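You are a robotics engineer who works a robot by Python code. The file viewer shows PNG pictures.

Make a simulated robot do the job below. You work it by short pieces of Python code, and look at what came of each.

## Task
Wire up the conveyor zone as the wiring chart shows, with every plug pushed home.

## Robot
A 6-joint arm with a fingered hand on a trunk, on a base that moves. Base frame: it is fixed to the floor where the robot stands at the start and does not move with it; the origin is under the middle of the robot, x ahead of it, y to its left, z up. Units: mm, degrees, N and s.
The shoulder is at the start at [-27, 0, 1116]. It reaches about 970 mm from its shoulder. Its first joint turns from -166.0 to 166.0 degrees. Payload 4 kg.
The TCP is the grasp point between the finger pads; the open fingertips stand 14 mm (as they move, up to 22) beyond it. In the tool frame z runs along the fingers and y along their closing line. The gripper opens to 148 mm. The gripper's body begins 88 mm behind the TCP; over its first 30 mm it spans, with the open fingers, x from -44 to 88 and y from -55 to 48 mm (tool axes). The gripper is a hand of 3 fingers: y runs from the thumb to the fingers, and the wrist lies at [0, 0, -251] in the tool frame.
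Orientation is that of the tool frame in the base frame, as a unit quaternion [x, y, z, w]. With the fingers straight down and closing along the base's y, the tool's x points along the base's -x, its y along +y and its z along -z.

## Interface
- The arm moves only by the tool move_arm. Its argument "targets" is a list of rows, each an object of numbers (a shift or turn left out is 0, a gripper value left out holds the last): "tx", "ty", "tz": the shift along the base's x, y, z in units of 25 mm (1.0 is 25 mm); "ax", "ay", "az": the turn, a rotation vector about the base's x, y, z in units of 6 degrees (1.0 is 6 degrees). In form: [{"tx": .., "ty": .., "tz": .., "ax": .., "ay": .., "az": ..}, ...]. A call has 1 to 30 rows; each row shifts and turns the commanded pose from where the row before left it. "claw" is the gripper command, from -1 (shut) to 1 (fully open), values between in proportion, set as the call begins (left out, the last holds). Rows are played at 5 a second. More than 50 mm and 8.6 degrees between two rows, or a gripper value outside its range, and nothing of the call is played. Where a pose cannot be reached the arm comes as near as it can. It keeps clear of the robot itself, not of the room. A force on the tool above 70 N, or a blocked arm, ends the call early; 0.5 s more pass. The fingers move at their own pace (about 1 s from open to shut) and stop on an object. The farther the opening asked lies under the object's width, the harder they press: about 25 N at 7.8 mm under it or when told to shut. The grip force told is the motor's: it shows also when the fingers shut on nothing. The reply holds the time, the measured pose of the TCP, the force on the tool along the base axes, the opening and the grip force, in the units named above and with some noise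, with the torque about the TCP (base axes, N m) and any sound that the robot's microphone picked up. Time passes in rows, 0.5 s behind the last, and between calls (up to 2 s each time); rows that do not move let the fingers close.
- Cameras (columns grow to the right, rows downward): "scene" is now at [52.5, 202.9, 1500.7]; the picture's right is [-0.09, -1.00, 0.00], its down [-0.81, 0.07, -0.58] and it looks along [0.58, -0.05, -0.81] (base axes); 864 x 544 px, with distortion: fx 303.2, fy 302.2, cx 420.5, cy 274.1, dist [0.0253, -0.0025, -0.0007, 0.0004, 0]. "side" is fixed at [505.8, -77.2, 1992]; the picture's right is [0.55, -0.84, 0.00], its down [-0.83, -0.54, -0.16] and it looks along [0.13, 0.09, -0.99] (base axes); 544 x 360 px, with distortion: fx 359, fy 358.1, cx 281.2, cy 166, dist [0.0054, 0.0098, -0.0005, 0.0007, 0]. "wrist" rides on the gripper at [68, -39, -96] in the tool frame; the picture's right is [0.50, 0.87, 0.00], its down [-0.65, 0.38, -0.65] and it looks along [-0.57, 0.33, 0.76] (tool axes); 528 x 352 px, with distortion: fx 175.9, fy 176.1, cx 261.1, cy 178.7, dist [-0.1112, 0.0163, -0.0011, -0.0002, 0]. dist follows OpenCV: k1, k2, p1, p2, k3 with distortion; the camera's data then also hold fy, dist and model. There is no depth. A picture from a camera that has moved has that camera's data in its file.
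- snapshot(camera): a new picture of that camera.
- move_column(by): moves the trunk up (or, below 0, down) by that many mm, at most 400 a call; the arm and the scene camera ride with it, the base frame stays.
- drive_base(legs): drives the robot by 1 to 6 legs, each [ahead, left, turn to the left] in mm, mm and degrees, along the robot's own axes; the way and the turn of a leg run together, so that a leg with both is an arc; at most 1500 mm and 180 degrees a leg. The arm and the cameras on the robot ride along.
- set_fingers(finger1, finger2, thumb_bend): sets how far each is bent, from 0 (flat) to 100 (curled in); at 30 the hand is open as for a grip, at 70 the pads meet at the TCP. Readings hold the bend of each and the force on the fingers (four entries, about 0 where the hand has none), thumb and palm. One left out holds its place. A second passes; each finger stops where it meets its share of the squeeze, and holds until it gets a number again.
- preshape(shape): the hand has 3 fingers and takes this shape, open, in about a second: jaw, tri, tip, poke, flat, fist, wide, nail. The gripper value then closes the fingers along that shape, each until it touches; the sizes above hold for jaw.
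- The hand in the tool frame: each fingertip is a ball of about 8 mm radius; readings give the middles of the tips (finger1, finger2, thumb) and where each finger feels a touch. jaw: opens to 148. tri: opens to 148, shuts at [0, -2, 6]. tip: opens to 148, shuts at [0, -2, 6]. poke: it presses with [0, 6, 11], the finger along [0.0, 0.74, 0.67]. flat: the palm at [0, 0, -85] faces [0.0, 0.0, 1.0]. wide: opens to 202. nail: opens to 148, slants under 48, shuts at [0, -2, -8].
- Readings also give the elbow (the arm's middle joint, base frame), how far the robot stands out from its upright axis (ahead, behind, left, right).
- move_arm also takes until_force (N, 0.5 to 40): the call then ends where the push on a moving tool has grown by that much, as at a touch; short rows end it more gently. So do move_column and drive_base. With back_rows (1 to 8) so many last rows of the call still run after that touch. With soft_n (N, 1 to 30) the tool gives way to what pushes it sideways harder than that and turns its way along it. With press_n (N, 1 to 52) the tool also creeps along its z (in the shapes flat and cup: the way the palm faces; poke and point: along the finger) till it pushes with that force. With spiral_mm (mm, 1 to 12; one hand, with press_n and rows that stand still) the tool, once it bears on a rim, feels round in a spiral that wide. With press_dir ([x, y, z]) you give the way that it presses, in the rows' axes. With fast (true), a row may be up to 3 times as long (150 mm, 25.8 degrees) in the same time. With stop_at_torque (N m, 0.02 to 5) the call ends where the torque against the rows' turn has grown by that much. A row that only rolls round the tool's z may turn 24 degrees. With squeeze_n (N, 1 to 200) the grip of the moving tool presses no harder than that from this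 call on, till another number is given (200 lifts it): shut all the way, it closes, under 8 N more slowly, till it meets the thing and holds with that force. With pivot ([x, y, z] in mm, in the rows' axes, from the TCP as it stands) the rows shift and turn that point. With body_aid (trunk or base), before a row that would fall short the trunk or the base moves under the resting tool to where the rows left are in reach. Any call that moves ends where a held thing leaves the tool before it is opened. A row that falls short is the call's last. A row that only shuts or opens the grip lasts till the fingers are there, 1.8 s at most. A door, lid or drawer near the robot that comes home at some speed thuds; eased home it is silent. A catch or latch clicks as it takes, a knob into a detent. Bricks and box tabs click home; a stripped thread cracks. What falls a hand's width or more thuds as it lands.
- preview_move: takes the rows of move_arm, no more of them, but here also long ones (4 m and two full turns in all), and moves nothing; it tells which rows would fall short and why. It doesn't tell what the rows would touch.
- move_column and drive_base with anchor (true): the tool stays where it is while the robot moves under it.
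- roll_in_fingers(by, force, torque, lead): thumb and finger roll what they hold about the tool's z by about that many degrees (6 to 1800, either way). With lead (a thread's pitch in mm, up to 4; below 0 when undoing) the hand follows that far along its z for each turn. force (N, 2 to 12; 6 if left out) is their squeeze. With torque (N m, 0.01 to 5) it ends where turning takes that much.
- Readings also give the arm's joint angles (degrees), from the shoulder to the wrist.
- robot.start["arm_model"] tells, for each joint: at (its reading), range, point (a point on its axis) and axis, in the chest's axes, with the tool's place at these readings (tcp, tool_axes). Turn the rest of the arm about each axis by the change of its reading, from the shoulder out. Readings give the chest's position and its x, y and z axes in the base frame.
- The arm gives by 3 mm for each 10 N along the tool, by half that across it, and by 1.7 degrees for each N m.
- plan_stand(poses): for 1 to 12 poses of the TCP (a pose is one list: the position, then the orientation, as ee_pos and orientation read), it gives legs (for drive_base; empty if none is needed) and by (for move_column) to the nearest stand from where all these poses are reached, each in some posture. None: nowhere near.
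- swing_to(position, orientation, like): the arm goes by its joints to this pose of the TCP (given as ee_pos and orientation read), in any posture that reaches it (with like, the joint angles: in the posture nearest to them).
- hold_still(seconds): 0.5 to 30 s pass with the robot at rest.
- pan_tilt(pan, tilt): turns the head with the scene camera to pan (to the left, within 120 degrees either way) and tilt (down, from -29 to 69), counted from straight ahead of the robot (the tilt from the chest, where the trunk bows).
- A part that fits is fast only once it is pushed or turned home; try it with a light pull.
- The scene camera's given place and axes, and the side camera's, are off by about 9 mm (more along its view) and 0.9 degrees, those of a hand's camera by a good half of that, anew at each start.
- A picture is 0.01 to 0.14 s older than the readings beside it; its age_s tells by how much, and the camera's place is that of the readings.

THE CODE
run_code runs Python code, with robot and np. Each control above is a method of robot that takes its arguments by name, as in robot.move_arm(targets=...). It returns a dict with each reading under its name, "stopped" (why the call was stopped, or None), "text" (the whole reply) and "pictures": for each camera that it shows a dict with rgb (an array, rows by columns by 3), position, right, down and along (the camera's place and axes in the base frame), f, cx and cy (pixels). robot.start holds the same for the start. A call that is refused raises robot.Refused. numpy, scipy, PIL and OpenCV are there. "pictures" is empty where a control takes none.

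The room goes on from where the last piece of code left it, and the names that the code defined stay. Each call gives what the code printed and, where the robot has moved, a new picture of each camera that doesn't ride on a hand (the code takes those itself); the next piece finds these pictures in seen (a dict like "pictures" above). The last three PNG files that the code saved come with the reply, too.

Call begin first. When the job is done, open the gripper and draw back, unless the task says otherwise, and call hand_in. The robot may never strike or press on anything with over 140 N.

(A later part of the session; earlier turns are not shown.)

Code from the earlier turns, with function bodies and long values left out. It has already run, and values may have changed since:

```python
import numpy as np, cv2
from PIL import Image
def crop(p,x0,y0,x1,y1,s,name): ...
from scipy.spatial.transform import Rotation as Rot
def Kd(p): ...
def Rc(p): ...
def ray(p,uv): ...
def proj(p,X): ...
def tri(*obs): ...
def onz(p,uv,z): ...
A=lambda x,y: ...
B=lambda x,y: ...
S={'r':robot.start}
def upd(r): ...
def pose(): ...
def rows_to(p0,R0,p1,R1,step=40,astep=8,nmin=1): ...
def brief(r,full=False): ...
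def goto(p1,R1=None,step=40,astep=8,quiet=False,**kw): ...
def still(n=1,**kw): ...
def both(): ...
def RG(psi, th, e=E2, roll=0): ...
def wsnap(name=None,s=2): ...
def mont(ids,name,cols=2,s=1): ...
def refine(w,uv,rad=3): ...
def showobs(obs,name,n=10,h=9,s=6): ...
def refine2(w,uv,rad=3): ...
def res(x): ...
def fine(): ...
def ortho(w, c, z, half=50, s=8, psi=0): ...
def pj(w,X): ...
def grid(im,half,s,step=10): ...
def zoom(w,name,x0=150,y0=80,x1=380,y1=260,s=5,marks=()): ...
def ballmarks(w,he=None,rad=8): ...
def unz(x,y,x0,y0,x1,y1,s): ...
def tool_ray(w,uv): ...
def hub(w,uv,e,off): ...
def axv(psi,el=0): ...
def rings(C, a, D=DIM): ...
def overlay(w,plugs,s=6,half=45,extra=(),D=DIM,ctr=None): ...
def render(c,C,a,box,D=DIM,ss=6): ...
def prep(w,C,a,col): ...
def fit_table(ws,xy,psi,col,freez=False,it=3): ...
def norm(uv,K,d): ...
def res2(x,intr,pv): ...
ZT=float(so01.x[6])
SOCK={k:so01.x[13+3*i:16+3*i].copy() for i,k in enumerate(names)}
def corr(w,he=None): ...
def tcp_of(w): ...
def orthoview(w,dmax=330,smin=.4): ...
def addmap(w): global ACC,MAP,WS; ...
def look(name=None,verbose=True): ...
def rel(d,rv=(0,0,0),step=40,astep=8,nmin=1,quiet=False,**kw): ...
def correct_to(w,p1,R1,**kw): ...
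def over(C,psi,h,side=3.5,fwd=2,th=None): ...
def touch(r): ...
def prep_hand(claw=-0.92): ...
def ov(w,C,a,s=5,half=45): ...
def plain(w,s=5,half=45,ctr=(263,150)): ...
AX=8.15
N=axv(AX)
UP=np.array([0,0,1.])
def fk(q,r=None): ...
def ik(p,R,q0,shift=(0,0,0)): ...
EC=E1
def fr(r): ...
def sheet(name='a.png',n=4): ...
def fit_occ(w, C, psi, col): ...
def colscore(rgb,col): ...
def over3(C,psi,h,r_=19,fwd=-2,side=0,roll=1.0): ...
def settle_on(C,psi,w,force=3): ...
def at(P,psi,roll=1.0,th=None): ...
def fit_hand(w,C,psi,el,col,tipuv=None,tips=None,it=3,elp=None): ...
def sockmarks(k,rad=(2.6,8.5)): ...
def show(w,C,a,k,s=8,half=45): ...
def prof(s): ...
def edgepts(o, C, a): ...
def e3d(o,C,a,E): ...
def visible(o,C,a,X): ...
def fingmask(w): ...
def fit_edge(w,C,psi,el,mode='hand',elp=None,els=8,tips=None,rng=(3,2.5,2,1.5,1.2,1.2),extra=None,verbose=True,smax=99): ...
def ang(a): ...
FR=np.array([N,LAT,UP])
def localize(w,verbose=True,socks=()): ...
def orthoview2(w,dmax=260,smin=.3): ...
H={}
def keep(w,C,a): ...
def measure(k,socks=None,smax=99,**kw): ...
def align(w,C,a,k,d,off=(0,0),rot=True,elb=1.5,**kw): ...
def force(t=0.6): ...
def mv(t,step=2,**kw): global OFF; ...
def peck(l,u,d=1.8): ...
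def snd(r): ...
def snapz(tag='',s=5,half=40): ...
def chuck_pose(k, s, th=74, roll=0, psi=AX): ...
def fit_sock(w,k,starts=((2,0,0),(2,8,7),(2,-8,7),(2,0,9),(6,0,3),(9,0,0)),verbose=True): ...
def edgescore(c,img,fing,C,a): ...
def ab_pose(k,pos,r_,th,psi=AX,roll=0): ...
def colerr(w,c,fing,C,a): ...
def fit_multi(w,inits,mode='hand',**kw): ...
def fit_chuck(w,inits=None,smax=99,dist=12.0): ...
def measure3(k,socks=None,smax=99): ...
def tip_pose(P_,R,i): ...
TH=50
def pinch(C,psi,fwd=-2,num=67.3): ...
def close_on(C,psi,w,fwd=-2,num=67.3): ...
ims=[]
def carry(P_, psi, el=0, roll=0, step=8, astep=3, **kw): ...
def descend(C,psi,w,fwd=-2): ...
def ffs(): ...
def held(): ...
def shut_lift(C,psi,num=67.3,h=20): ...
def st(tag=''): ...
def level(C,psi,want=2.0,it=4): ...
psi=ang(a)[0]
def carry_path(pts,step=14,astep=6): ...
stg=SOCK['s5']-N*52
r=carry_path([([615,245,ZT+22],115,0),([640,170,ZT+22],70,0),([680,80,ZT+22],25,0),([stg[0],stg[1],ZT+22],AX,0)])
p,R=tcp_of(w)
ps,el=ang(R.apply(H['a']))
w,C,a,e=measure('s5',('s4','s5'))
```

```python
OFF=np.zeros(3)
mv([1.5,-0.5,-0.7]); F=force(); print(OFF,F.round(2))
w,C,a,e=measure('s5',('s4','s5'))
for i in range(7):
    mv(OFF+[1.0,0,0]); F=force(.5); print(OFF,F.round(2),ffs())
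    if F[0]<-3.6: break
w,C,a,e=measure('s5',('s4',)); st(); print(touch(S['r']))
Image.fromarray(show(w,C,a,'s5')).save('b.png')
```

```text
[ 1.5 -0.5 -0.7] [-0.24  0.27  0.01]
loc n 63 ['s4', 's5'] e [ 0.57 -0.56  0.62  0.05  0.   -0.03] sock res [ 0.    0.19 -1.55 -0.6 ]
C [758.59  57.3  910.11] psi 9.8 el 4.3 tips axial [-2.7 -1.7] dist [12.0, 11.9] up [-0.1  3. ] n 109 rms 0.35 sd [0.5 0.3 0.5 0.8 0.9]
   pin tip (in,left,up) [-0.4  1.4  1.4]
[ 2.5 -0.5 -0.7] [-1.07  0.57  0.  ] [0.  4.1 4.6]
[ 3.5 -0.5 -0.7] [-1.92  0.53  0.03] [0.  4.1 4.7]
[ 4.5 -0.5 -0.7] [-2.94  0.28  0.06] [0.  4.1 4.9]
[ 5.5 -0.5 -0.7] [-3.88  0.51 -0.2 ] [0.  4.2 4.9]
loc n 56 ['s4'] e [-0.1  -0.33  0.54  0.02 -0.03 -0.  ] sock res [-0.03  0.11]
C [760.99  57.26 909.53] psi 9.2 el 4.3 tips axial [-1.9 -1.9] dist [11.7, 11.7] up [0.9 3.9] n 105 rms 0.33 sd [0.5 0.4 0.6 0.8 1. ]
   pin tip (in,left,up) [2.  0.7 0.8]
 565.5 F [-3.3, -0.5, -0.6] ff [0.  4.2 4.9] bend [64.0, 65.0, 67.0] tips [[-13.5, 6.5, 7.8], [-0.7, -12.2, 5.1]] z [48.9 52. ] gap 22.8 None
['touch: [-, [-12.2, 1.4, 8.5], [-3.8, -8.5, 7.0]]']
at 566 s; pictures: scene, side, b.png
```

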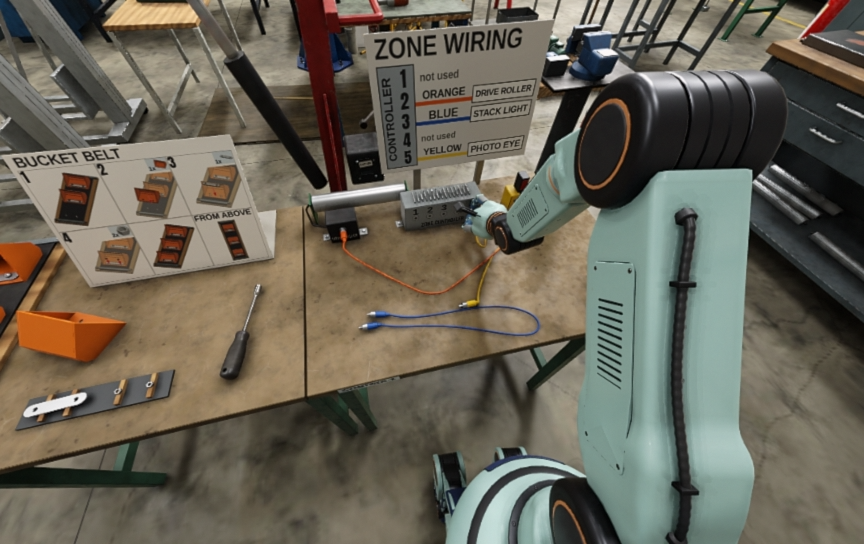

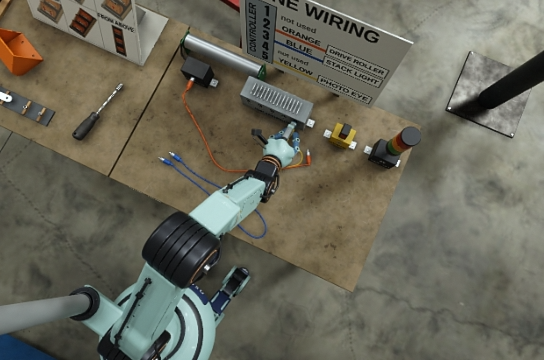

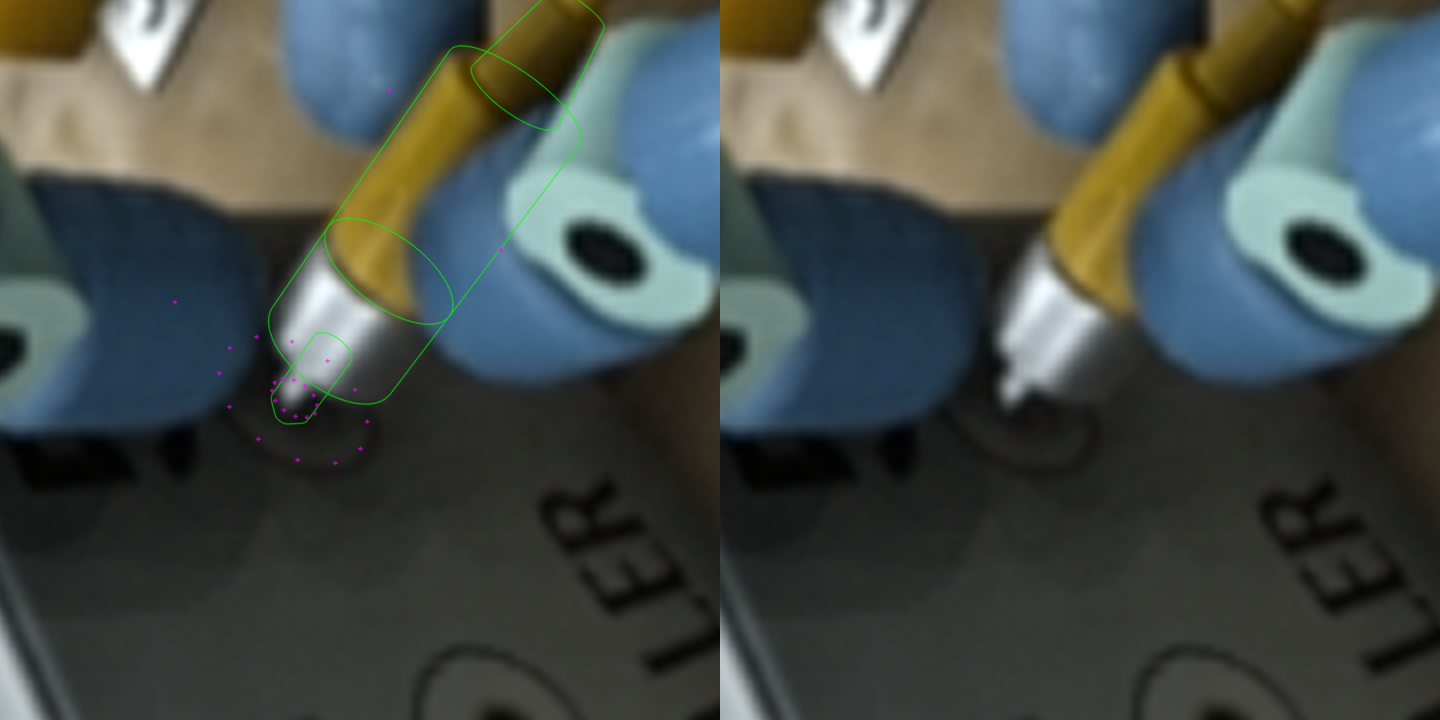

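```python
for i in range(3):
    mv(OFF+[0.8,0,0]); F=force(.5); print(OFF,F.round(2),ffs())
    if F[0]<-4.9: break
w,C,a,e=measure('s5',('s4',)); im1=show(w,C,a,'s5',6)
for i in range(4):
    mv(OFF+[-1.0,0,0]); F=force(.5); print(OFF,F.round(2),ffs())
    if F[0]>-1.2: break
w,C,a,e=measure('s5',('s4',)); st(); print(touch(S['r']))
Image.fromarray(np.vstack([im1,show(w,C,a,'s5',6)])).save('b.png')
```

```text
[ 6.3 -0.5 -0.7] [-4.49  0.45  0.04] [0.  4.3 4.9]
[ 7.1 -0.5 -0.7] [-4.12  0.34  0.24] [0.1 4.1 4.9]
[ 7.9 -0.5 -0.7] [-4.29  0.67  0.18] [0.1 3.8 4.3]
loc n 53 ['s4'] e [ 0.18  0.43 -0.4   0.14 -0.03 -0.04] sock res [-0.    0.06]
C [761.43  57.51 909.15] psi 8.6 el 4.4 tips axial [-1.  -0.5] dist [12.6, 12.2] up [-0.2  5.4] n 105 rms 0.33 sd [0.4 0.4 0.5 0.8 1.1]
   pin tip (in,left,up) [2.4 0.5 0.5]
[ 6.9 -0.5 -0.7] [-3.97  0.4   0.42] [0.1 3.7 4.2]
[ 5.9 -0.5 -0.7] [-1.33  0.12  0.03] [0.1 3.6 4. ]
[ 4.9 -0.5 -0.7] [ 1.05  0.16 -0.1 ] [0.  3.6 3.9]
loc n 56 ['s4'] e [-0.05  0.42  0.2   0.07 -0.01 -0.09] sock res [-0.05  0.05]
C [761.44  57.46 908.53] psi 8.9 el 6.0 tips axial [-2.3 -1.5] dist [13.2, 12.7] up [0.5 5.3] n 107 rms 0.32 sd [0.5 0.4 0.5 0.8 1.1]
   pin tip (in,left,up) [2.4 0.6 0.8]
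 572.2 F [1.9, 0.2, 0.6] ff [0.1 3.5 3.8] bend [64.0, 65.0, 67.0] tips [[-15.5, 7.3, 7.9], [-0.1, -12.3, 4.8]] z [47.5 52.3] gap 25.1 None
['touch: [-, [-11.9, 1.0, 7.9], [-3.7, -9.3, 7.0]]']
at 572 s; pictures: scene, side, b.png
```

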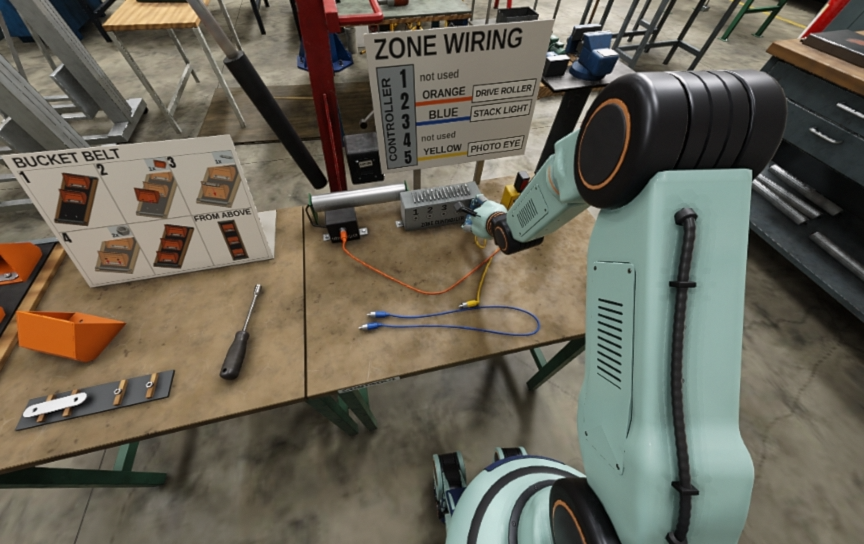

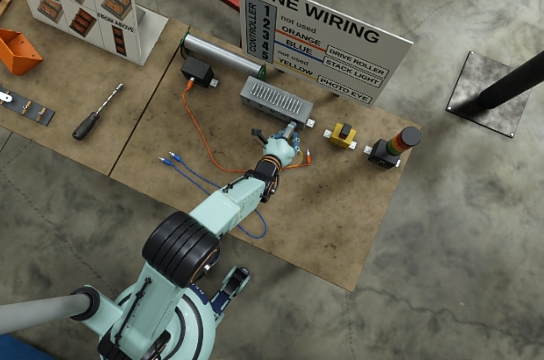

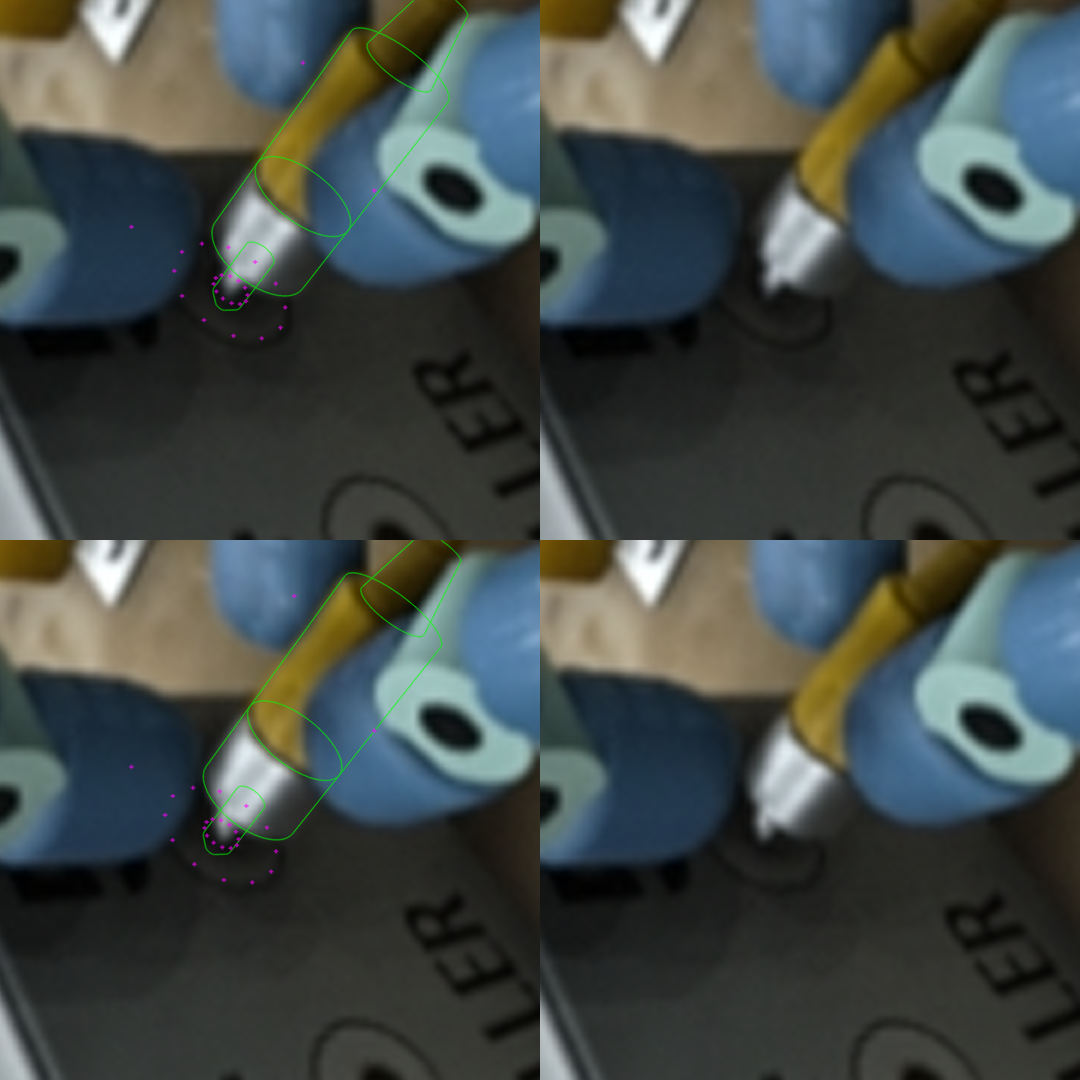

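```python
ims.clear(); k='s5'
mv(OFF+[0.7,0,0]); print(force(.5).round(2))
r=upd(robot.set_fingers(finger2=60,thumb_bend=60)); st('open')
w=localize(wsnap(),True,('s4',)); C,a,d=fit_sock(w,k); ims.append(show(w,C,a,k,5)); print(FR@(C-SOCK[k]))
if d>1:
    P_,R_=chuck_pose(k,32,60); correct_to(w,P_+UP*0,R_,step=3,astep=3,quiet=True); st('60')
    r=upd(robot.set_fingers(finger1=59)); st('f1')
    w=localize(wsnap(),True,('s4',))
    P_,R_=chuck_pose(k,31,72); correct_to(w,P_-UP*6,R_,step=3,astep=3,quiet=True); st('72')
    w=localize(wsnap(),True,('s4',)); C,a,d=fit_sock(w,k); ims.append(show(w,C,a,k,5)); print(FR@(C-SOCK[k]))
    p,R=tcp_of(w); print(((p+R.apply(w['tips'])-C)@FR.T).round(1)); print(S['r']['joint angles'])
sheet('a.png',1)
Image.fromarray(w['rgb'][::-1,::-1]).resize((1056,704),Image.BICUBIC).save('b.png')
```

```text
[-1.25 -0.02 -0.34]
open 574.0 F [0.3, -0.3, -0.1] ff [0.1 0.  0. ] bend [64.0, 60.0, 60.0] tips [[-22.0, 11.7, 6.8], [-0.7, -27.0, 6.3]] z [45.6 45.3] gap 44.2 None
loc n 43 ['s4'] e [-0.18 -1.67 -0.16  0.01 -0.02 -0.03] sock res [-0.06  0.07]
s5 pin depth 11.2 psi 9.0 el -2.4 score 0.35
[-20.75   0.21   0.58]
60 575.9 F [-0.2, -0.2, -0.8] ff [0.1 0.  0.1] bend [64.0, 60.0, 60.0] tips [[-21.9, 13.2, 5.5], [-0.7, -27.0, 6.3]] z [40.6 38.7] gap 45.5 None
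f1 576.8 F [0.2, 0.0, -0.5] ff [0.1 0.  0. ] bend [59.0, 60.0, 60.0] tips [[-21.9, 13.2, 5.5], [-0.7, -27.0, 6.3]] z [40.4 38.5] gap 45.5 None
loc n 41 ['s4'] e [-0.3  -1.24  0.43  0.02  0.01 -0.21] sock res [-0.08  0.06]
72 578.7 F [0.7, 0.3, 0.7] ff [0.  0.1 0. ] bend [59.0, 60.0, 60.0] tips [[-21.9, 13.2, 5.5], [-0.7, -27.0, 6.3]] z [31.5 29.4] gap 45.5 None
loc n 27 ['s4'] e [ 0.71  0.16  0.52  0.   -0.04  0.01] sock res [-0.06 -0.03]
s5 pin depth 12.8 psi 23.6 el 10.4 score 0.45
[-17.57  -4.76  -3.34]
[[ -4.3   5.   23.7]
 [-17.2 -17.4 -14.2]
 [-16.8  28.  -16.2]]
[4.9, 44.3, 0.0, 116.2, -14.4, -60.9, 63.5]
at 579 s; pictures: scene, side, a.png, b.png
```

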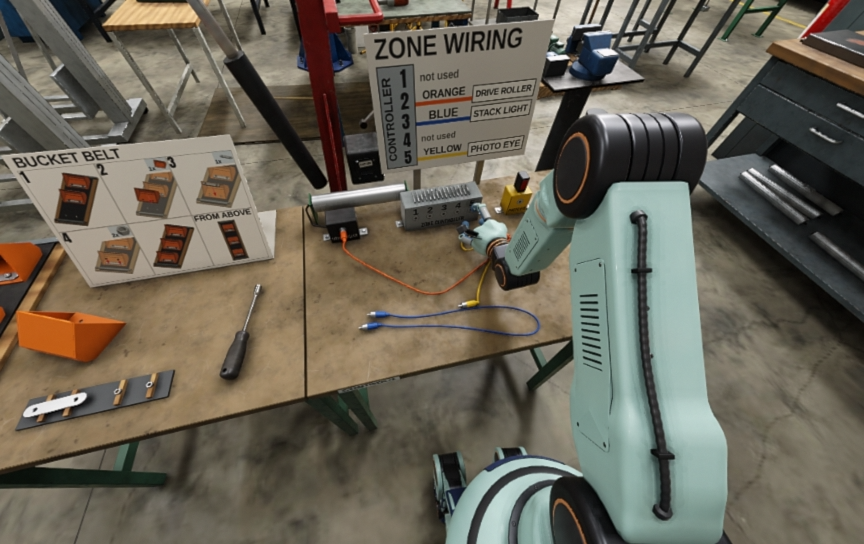

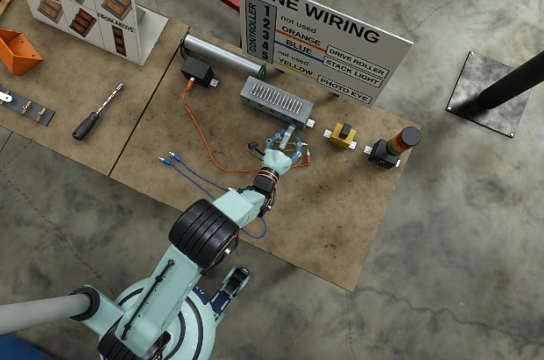

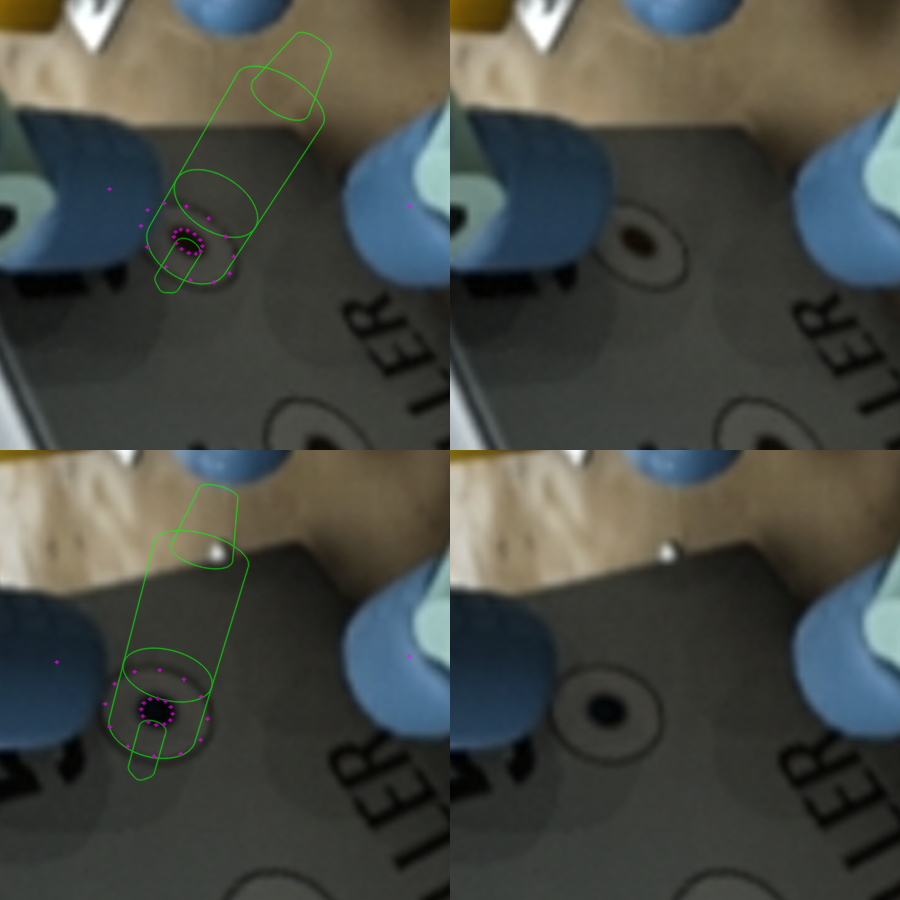

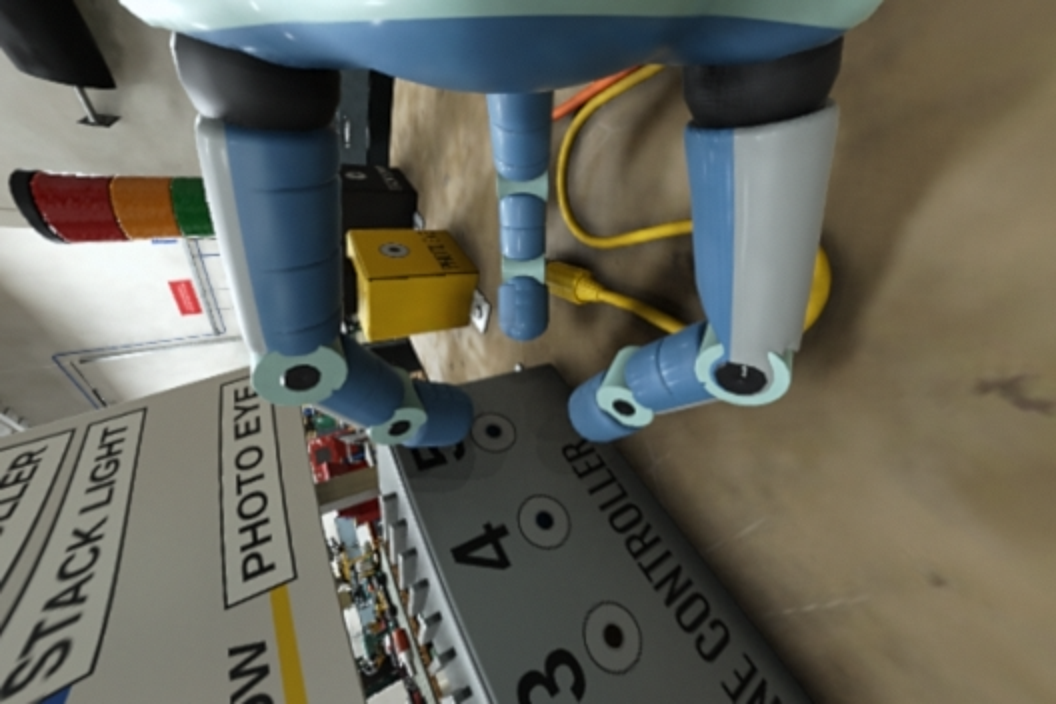

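```python
goto(*over3([725,20],0,70,18,0),step=12,astep=5)
w=look('b.png')
Image.fromarray(grid(ortho(w,[700,10],ZT+5,120,4,0),120,4,20)).save('a.png')
crop(seen['scene'],380,170,560,350,5,'c.png')
```

```text
t 580.9 pos [724.5, 19.7, 949.2] q [0.875, 0.232, 0.412, 0.1] F [-1.0, -1.0, 0.0] T [0.0, 0.01, 0.01] w 32.5 gf 0.0 stop None
loc n 97 [] e [ 0.41 -0.57 -1.16  0.05  0.    0.01] sock res []
at 581 s; pictures: scene, side, b.png, a.png, c.png
```

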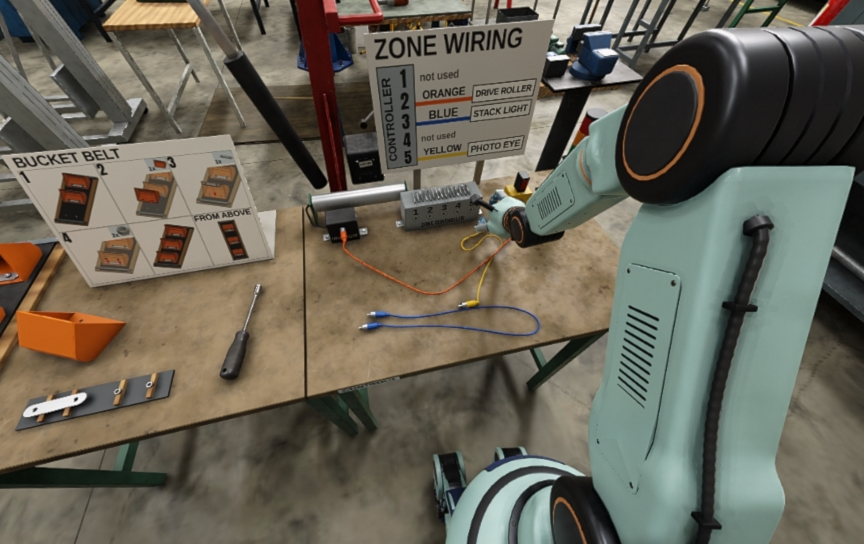

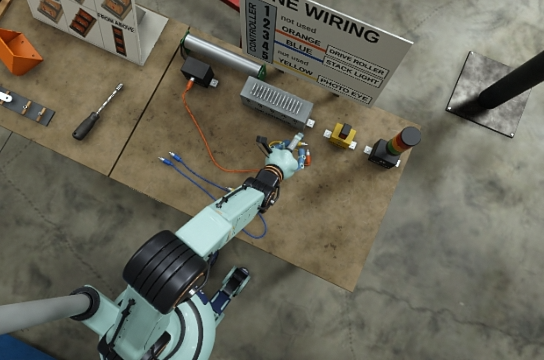

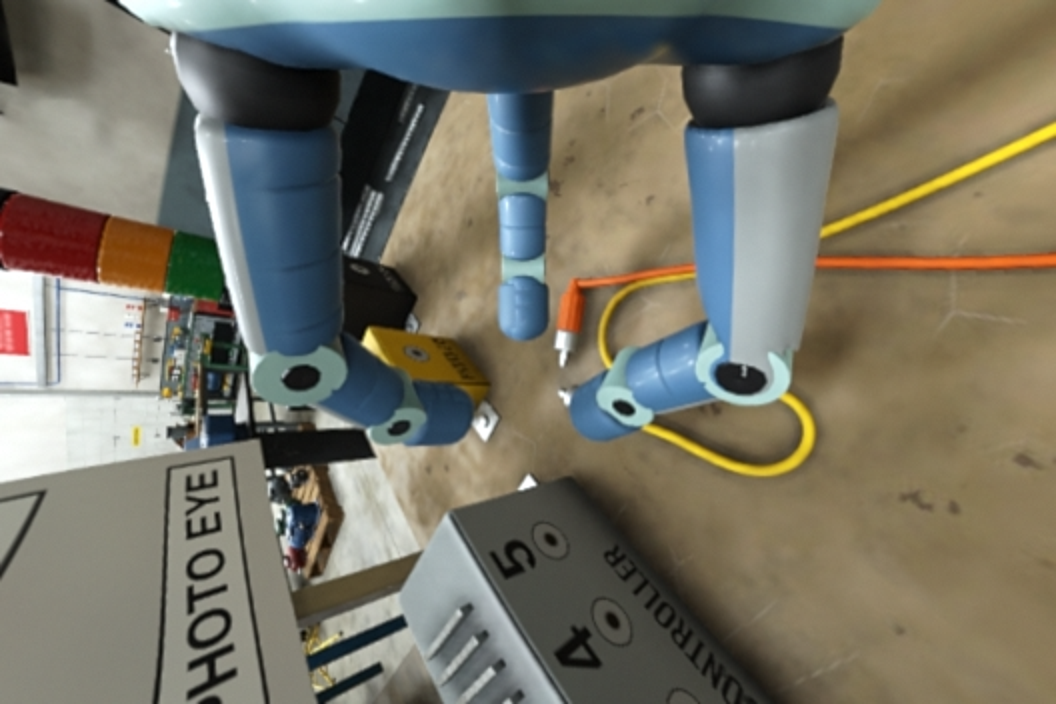

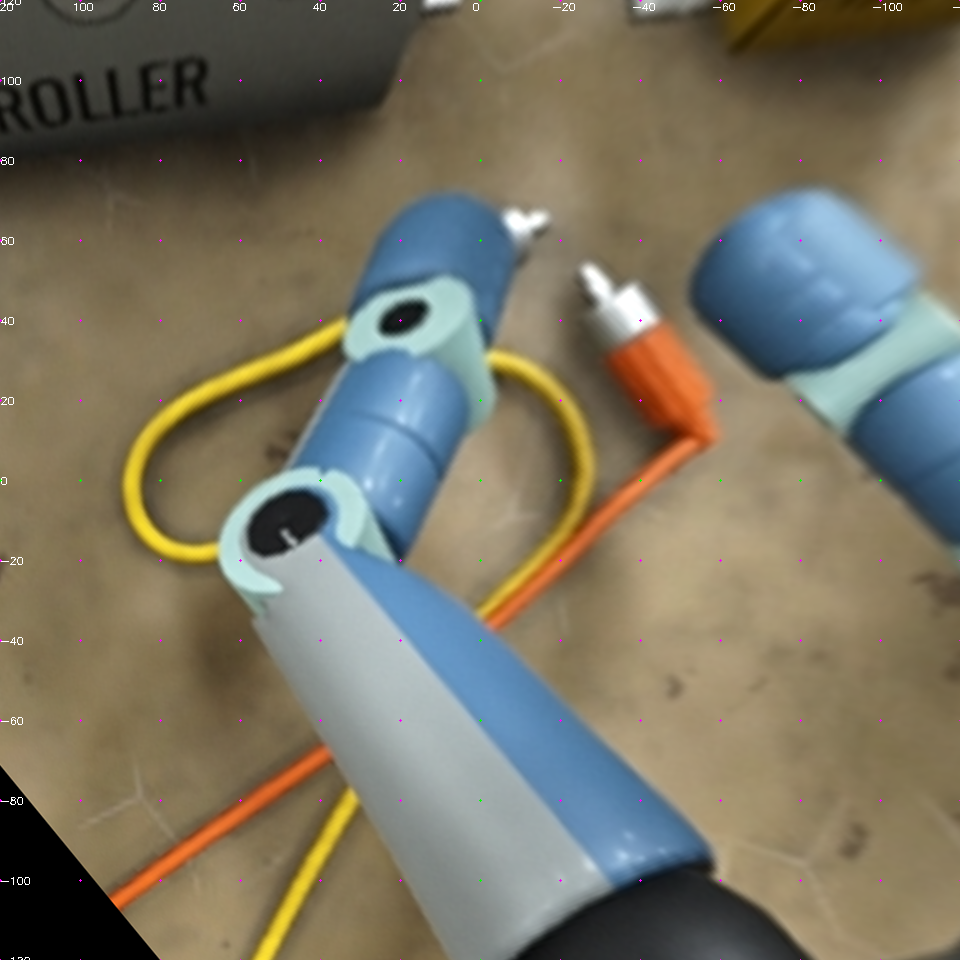

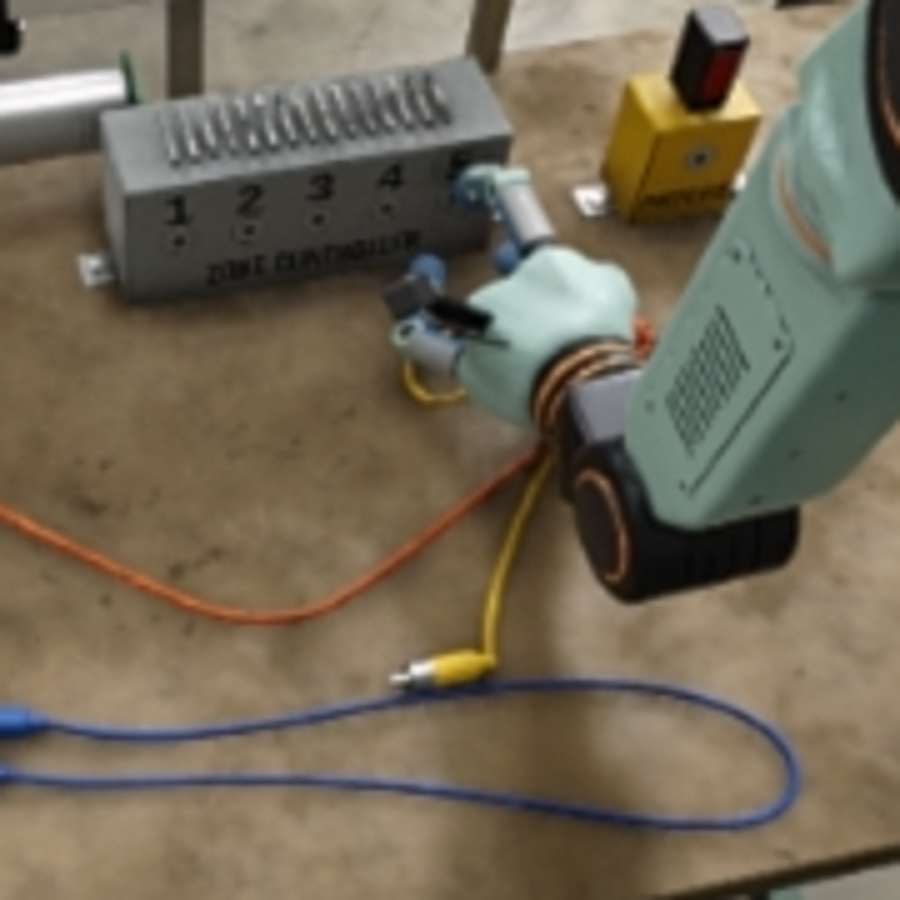

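```python
Rn=RG(8,28,EC,-22)
r=still(2,claw=-0.55)
goto(*tip_pose([700,74,ZT+45],Rn,2),step=15,astep=6)
w=look('b.png'); p,R=tcp_of(w); print((p+R.apply(w['tips'])).round(1))
Image.fromarray(grid(ortho(w,[700,60],ZT+3,100,4,0),100,4,20)).save('a.png')
```

```text
t 584.0 pos [711.7, 60.9, 923.5] q [0.886, 0.353, 0.198, 0.227] F [-0.4, -0.1, -0.6] T [-0.01, -0.01, 0.02] w 32.7 gf 0.1 stop None
loc n 47 [] e [ 0.13 -0.58 -0.51 -0.08  0.01  0.01] sock res []
[[735.5  65.6 929.4]
 [706.5  36.4 921.5]
 [701.   74.7 905.9]]
at 585 s; pictures: scene, side, b.png, a.png
```

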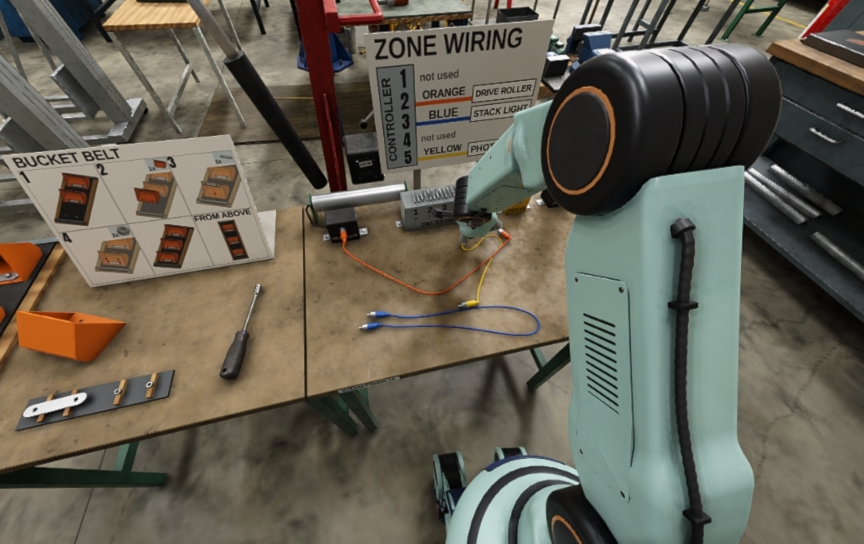

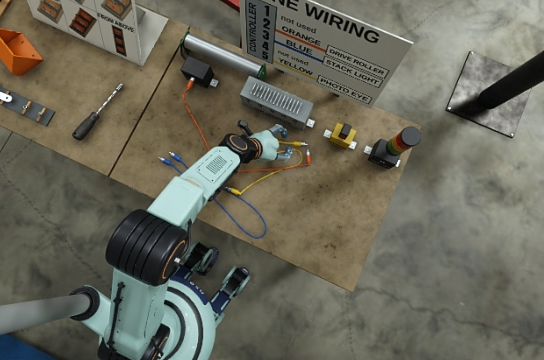

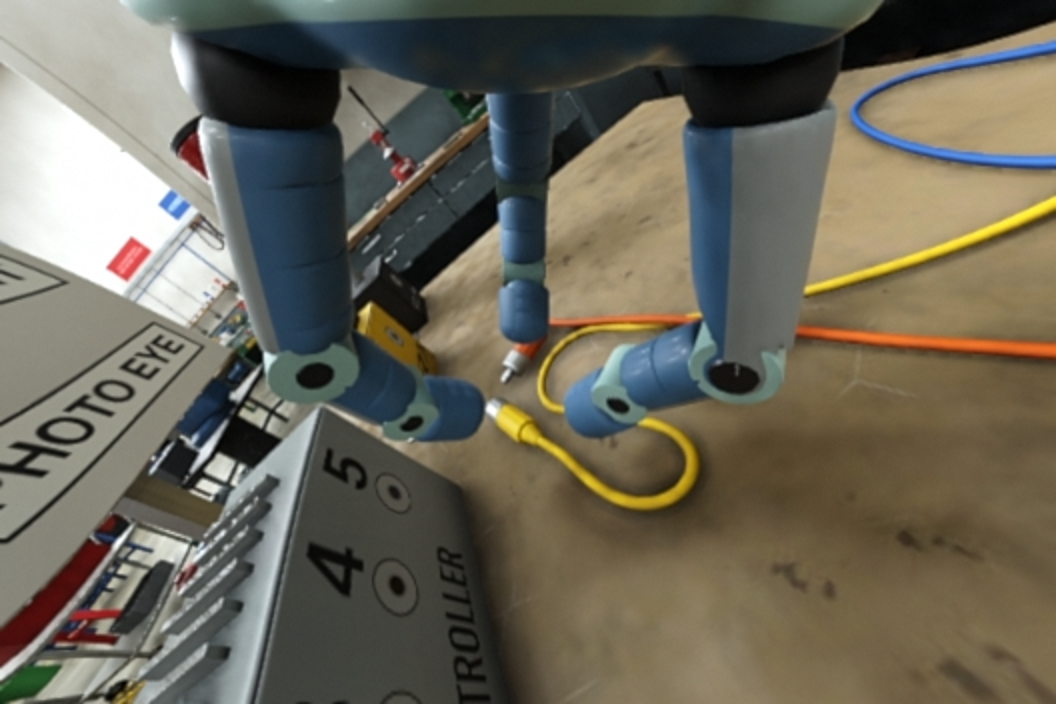

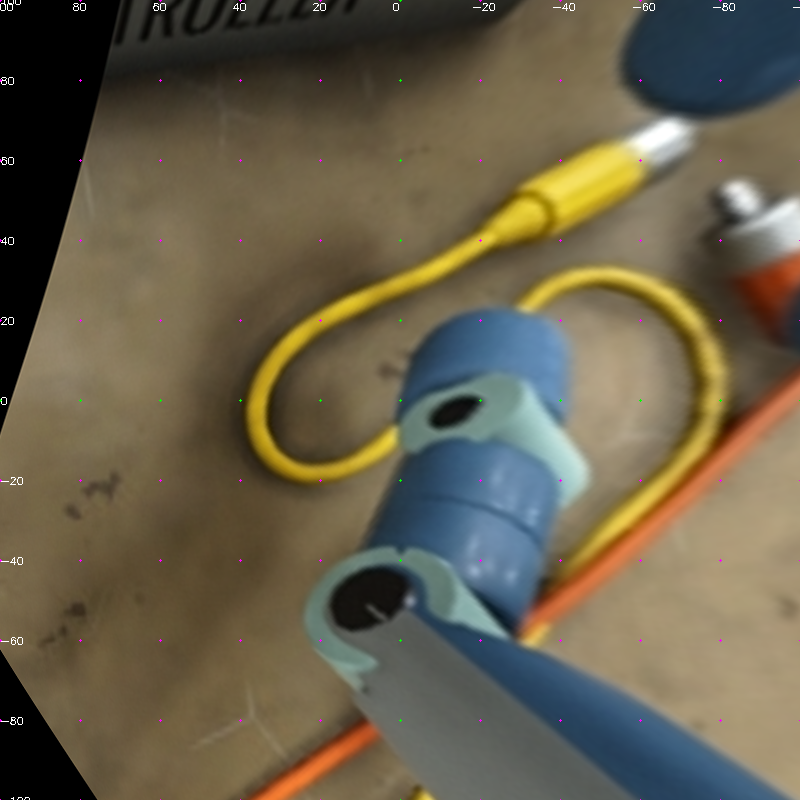

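```python
rel([0,1,-28],step=10,quiet=True)
r=rel([0,0,-12],step=1.5,until_force=1.5,quiet=True); st('touch')
rel([0,0,1.0],quiet=True)
r=rel([-55,62,0],step=8,quiet=True); st('drag')
rel([3,-4,0],quiet=True); rel([0,0,40],step=15,quiet=True)
w=look('b.png')
Image.fromarray(grid(ortho(w,[680,60],ZT+3,130,3.5,0),130,3.5,20)).save('a.png')
```

```text
touch 587.7 F [1.0, 0.4, 2.4] ff [0.  0.1 1.4] bend [61.0, 61.0, 61.0] tips [[-21.2, 11.3, 5.7], [0.2, -24.8, 6.5]] z [23.5  7.4] gap 42.0 stopped in row 8: the force on the tool chang
drag 590.8 F [-0.2, 0.2, 0.2] ff [0.  0.  0.1] bend [61.0, 61.0, 61.0] tips [[-21.2, 11.3, 5.7], [-0.1, -24.1, 6.2]] z [25.9 10.3] gap 41.2 None
loc n 73 [] e [-1.08 -1.31 -1.21 -0.05  0.03 -0.09] sock res []
at 594 s; pictures: scene, side, b.png, a.png
```

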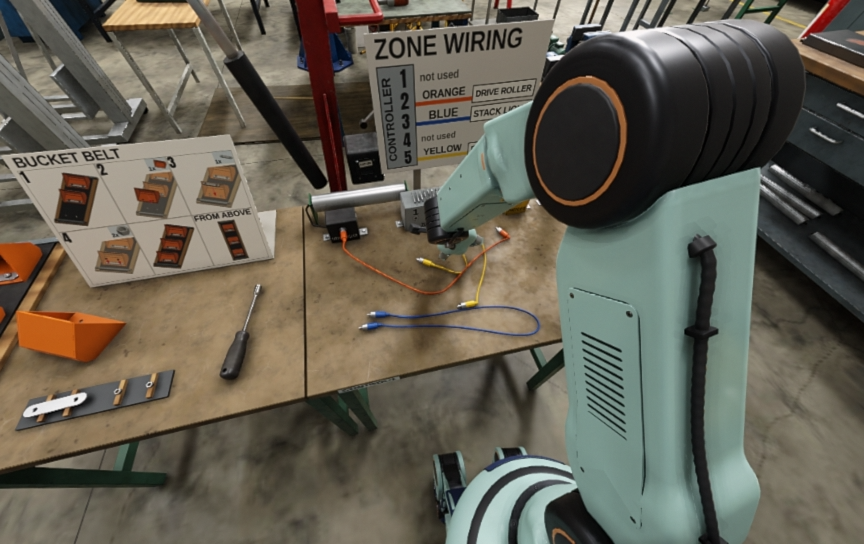

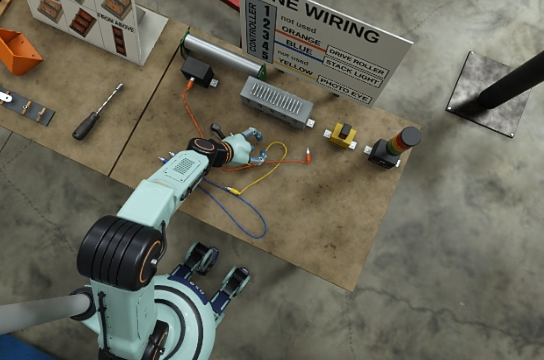

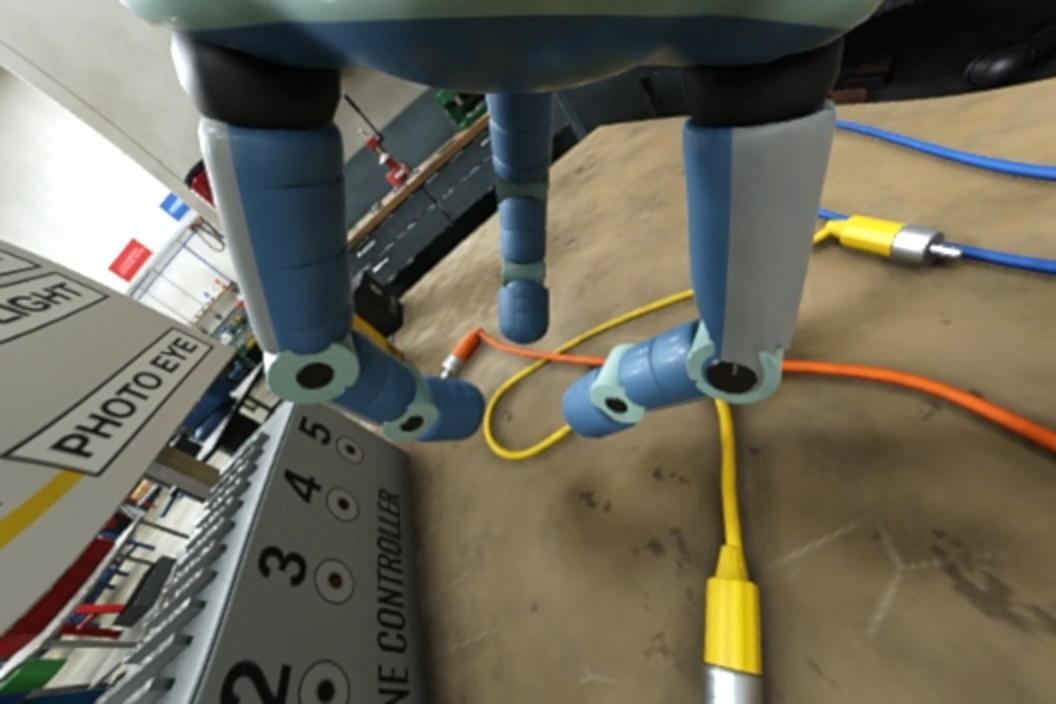

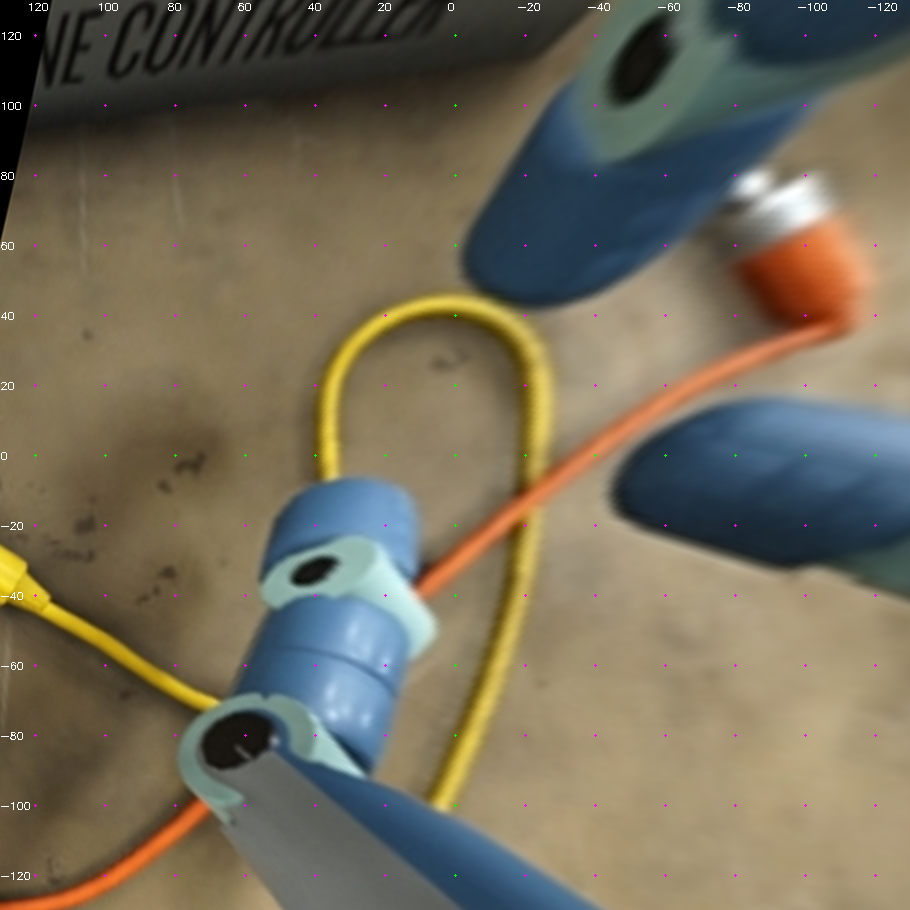

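```python
goto(*over3([660,120],55,75,18,0),step=20,astep=6)
w=look('b.png')
Image.fromarray(grid(ortho(w,[650,130],ZT+3,130,3.5,0),130,3.5,20)).save('a.png')
crop(seen['scene'],380,170,560,350,5,'c.png')
```

```text
t 597.3 pos [659.1, 119.1, 936.1] q [0.841, 0.448, 0.275, 0.125] F [-0.9, 0.4, -0.4] T [0.01, 0.0, -0.03] w 32.2 gf 0.1 stop None
loc n 145 [] e [ 0.06 -0.64 -0.09 -0.03 -0.02 -0.15] sock res []
at 598 s; pictures: scene, side, b.png, a.png, c.png
```

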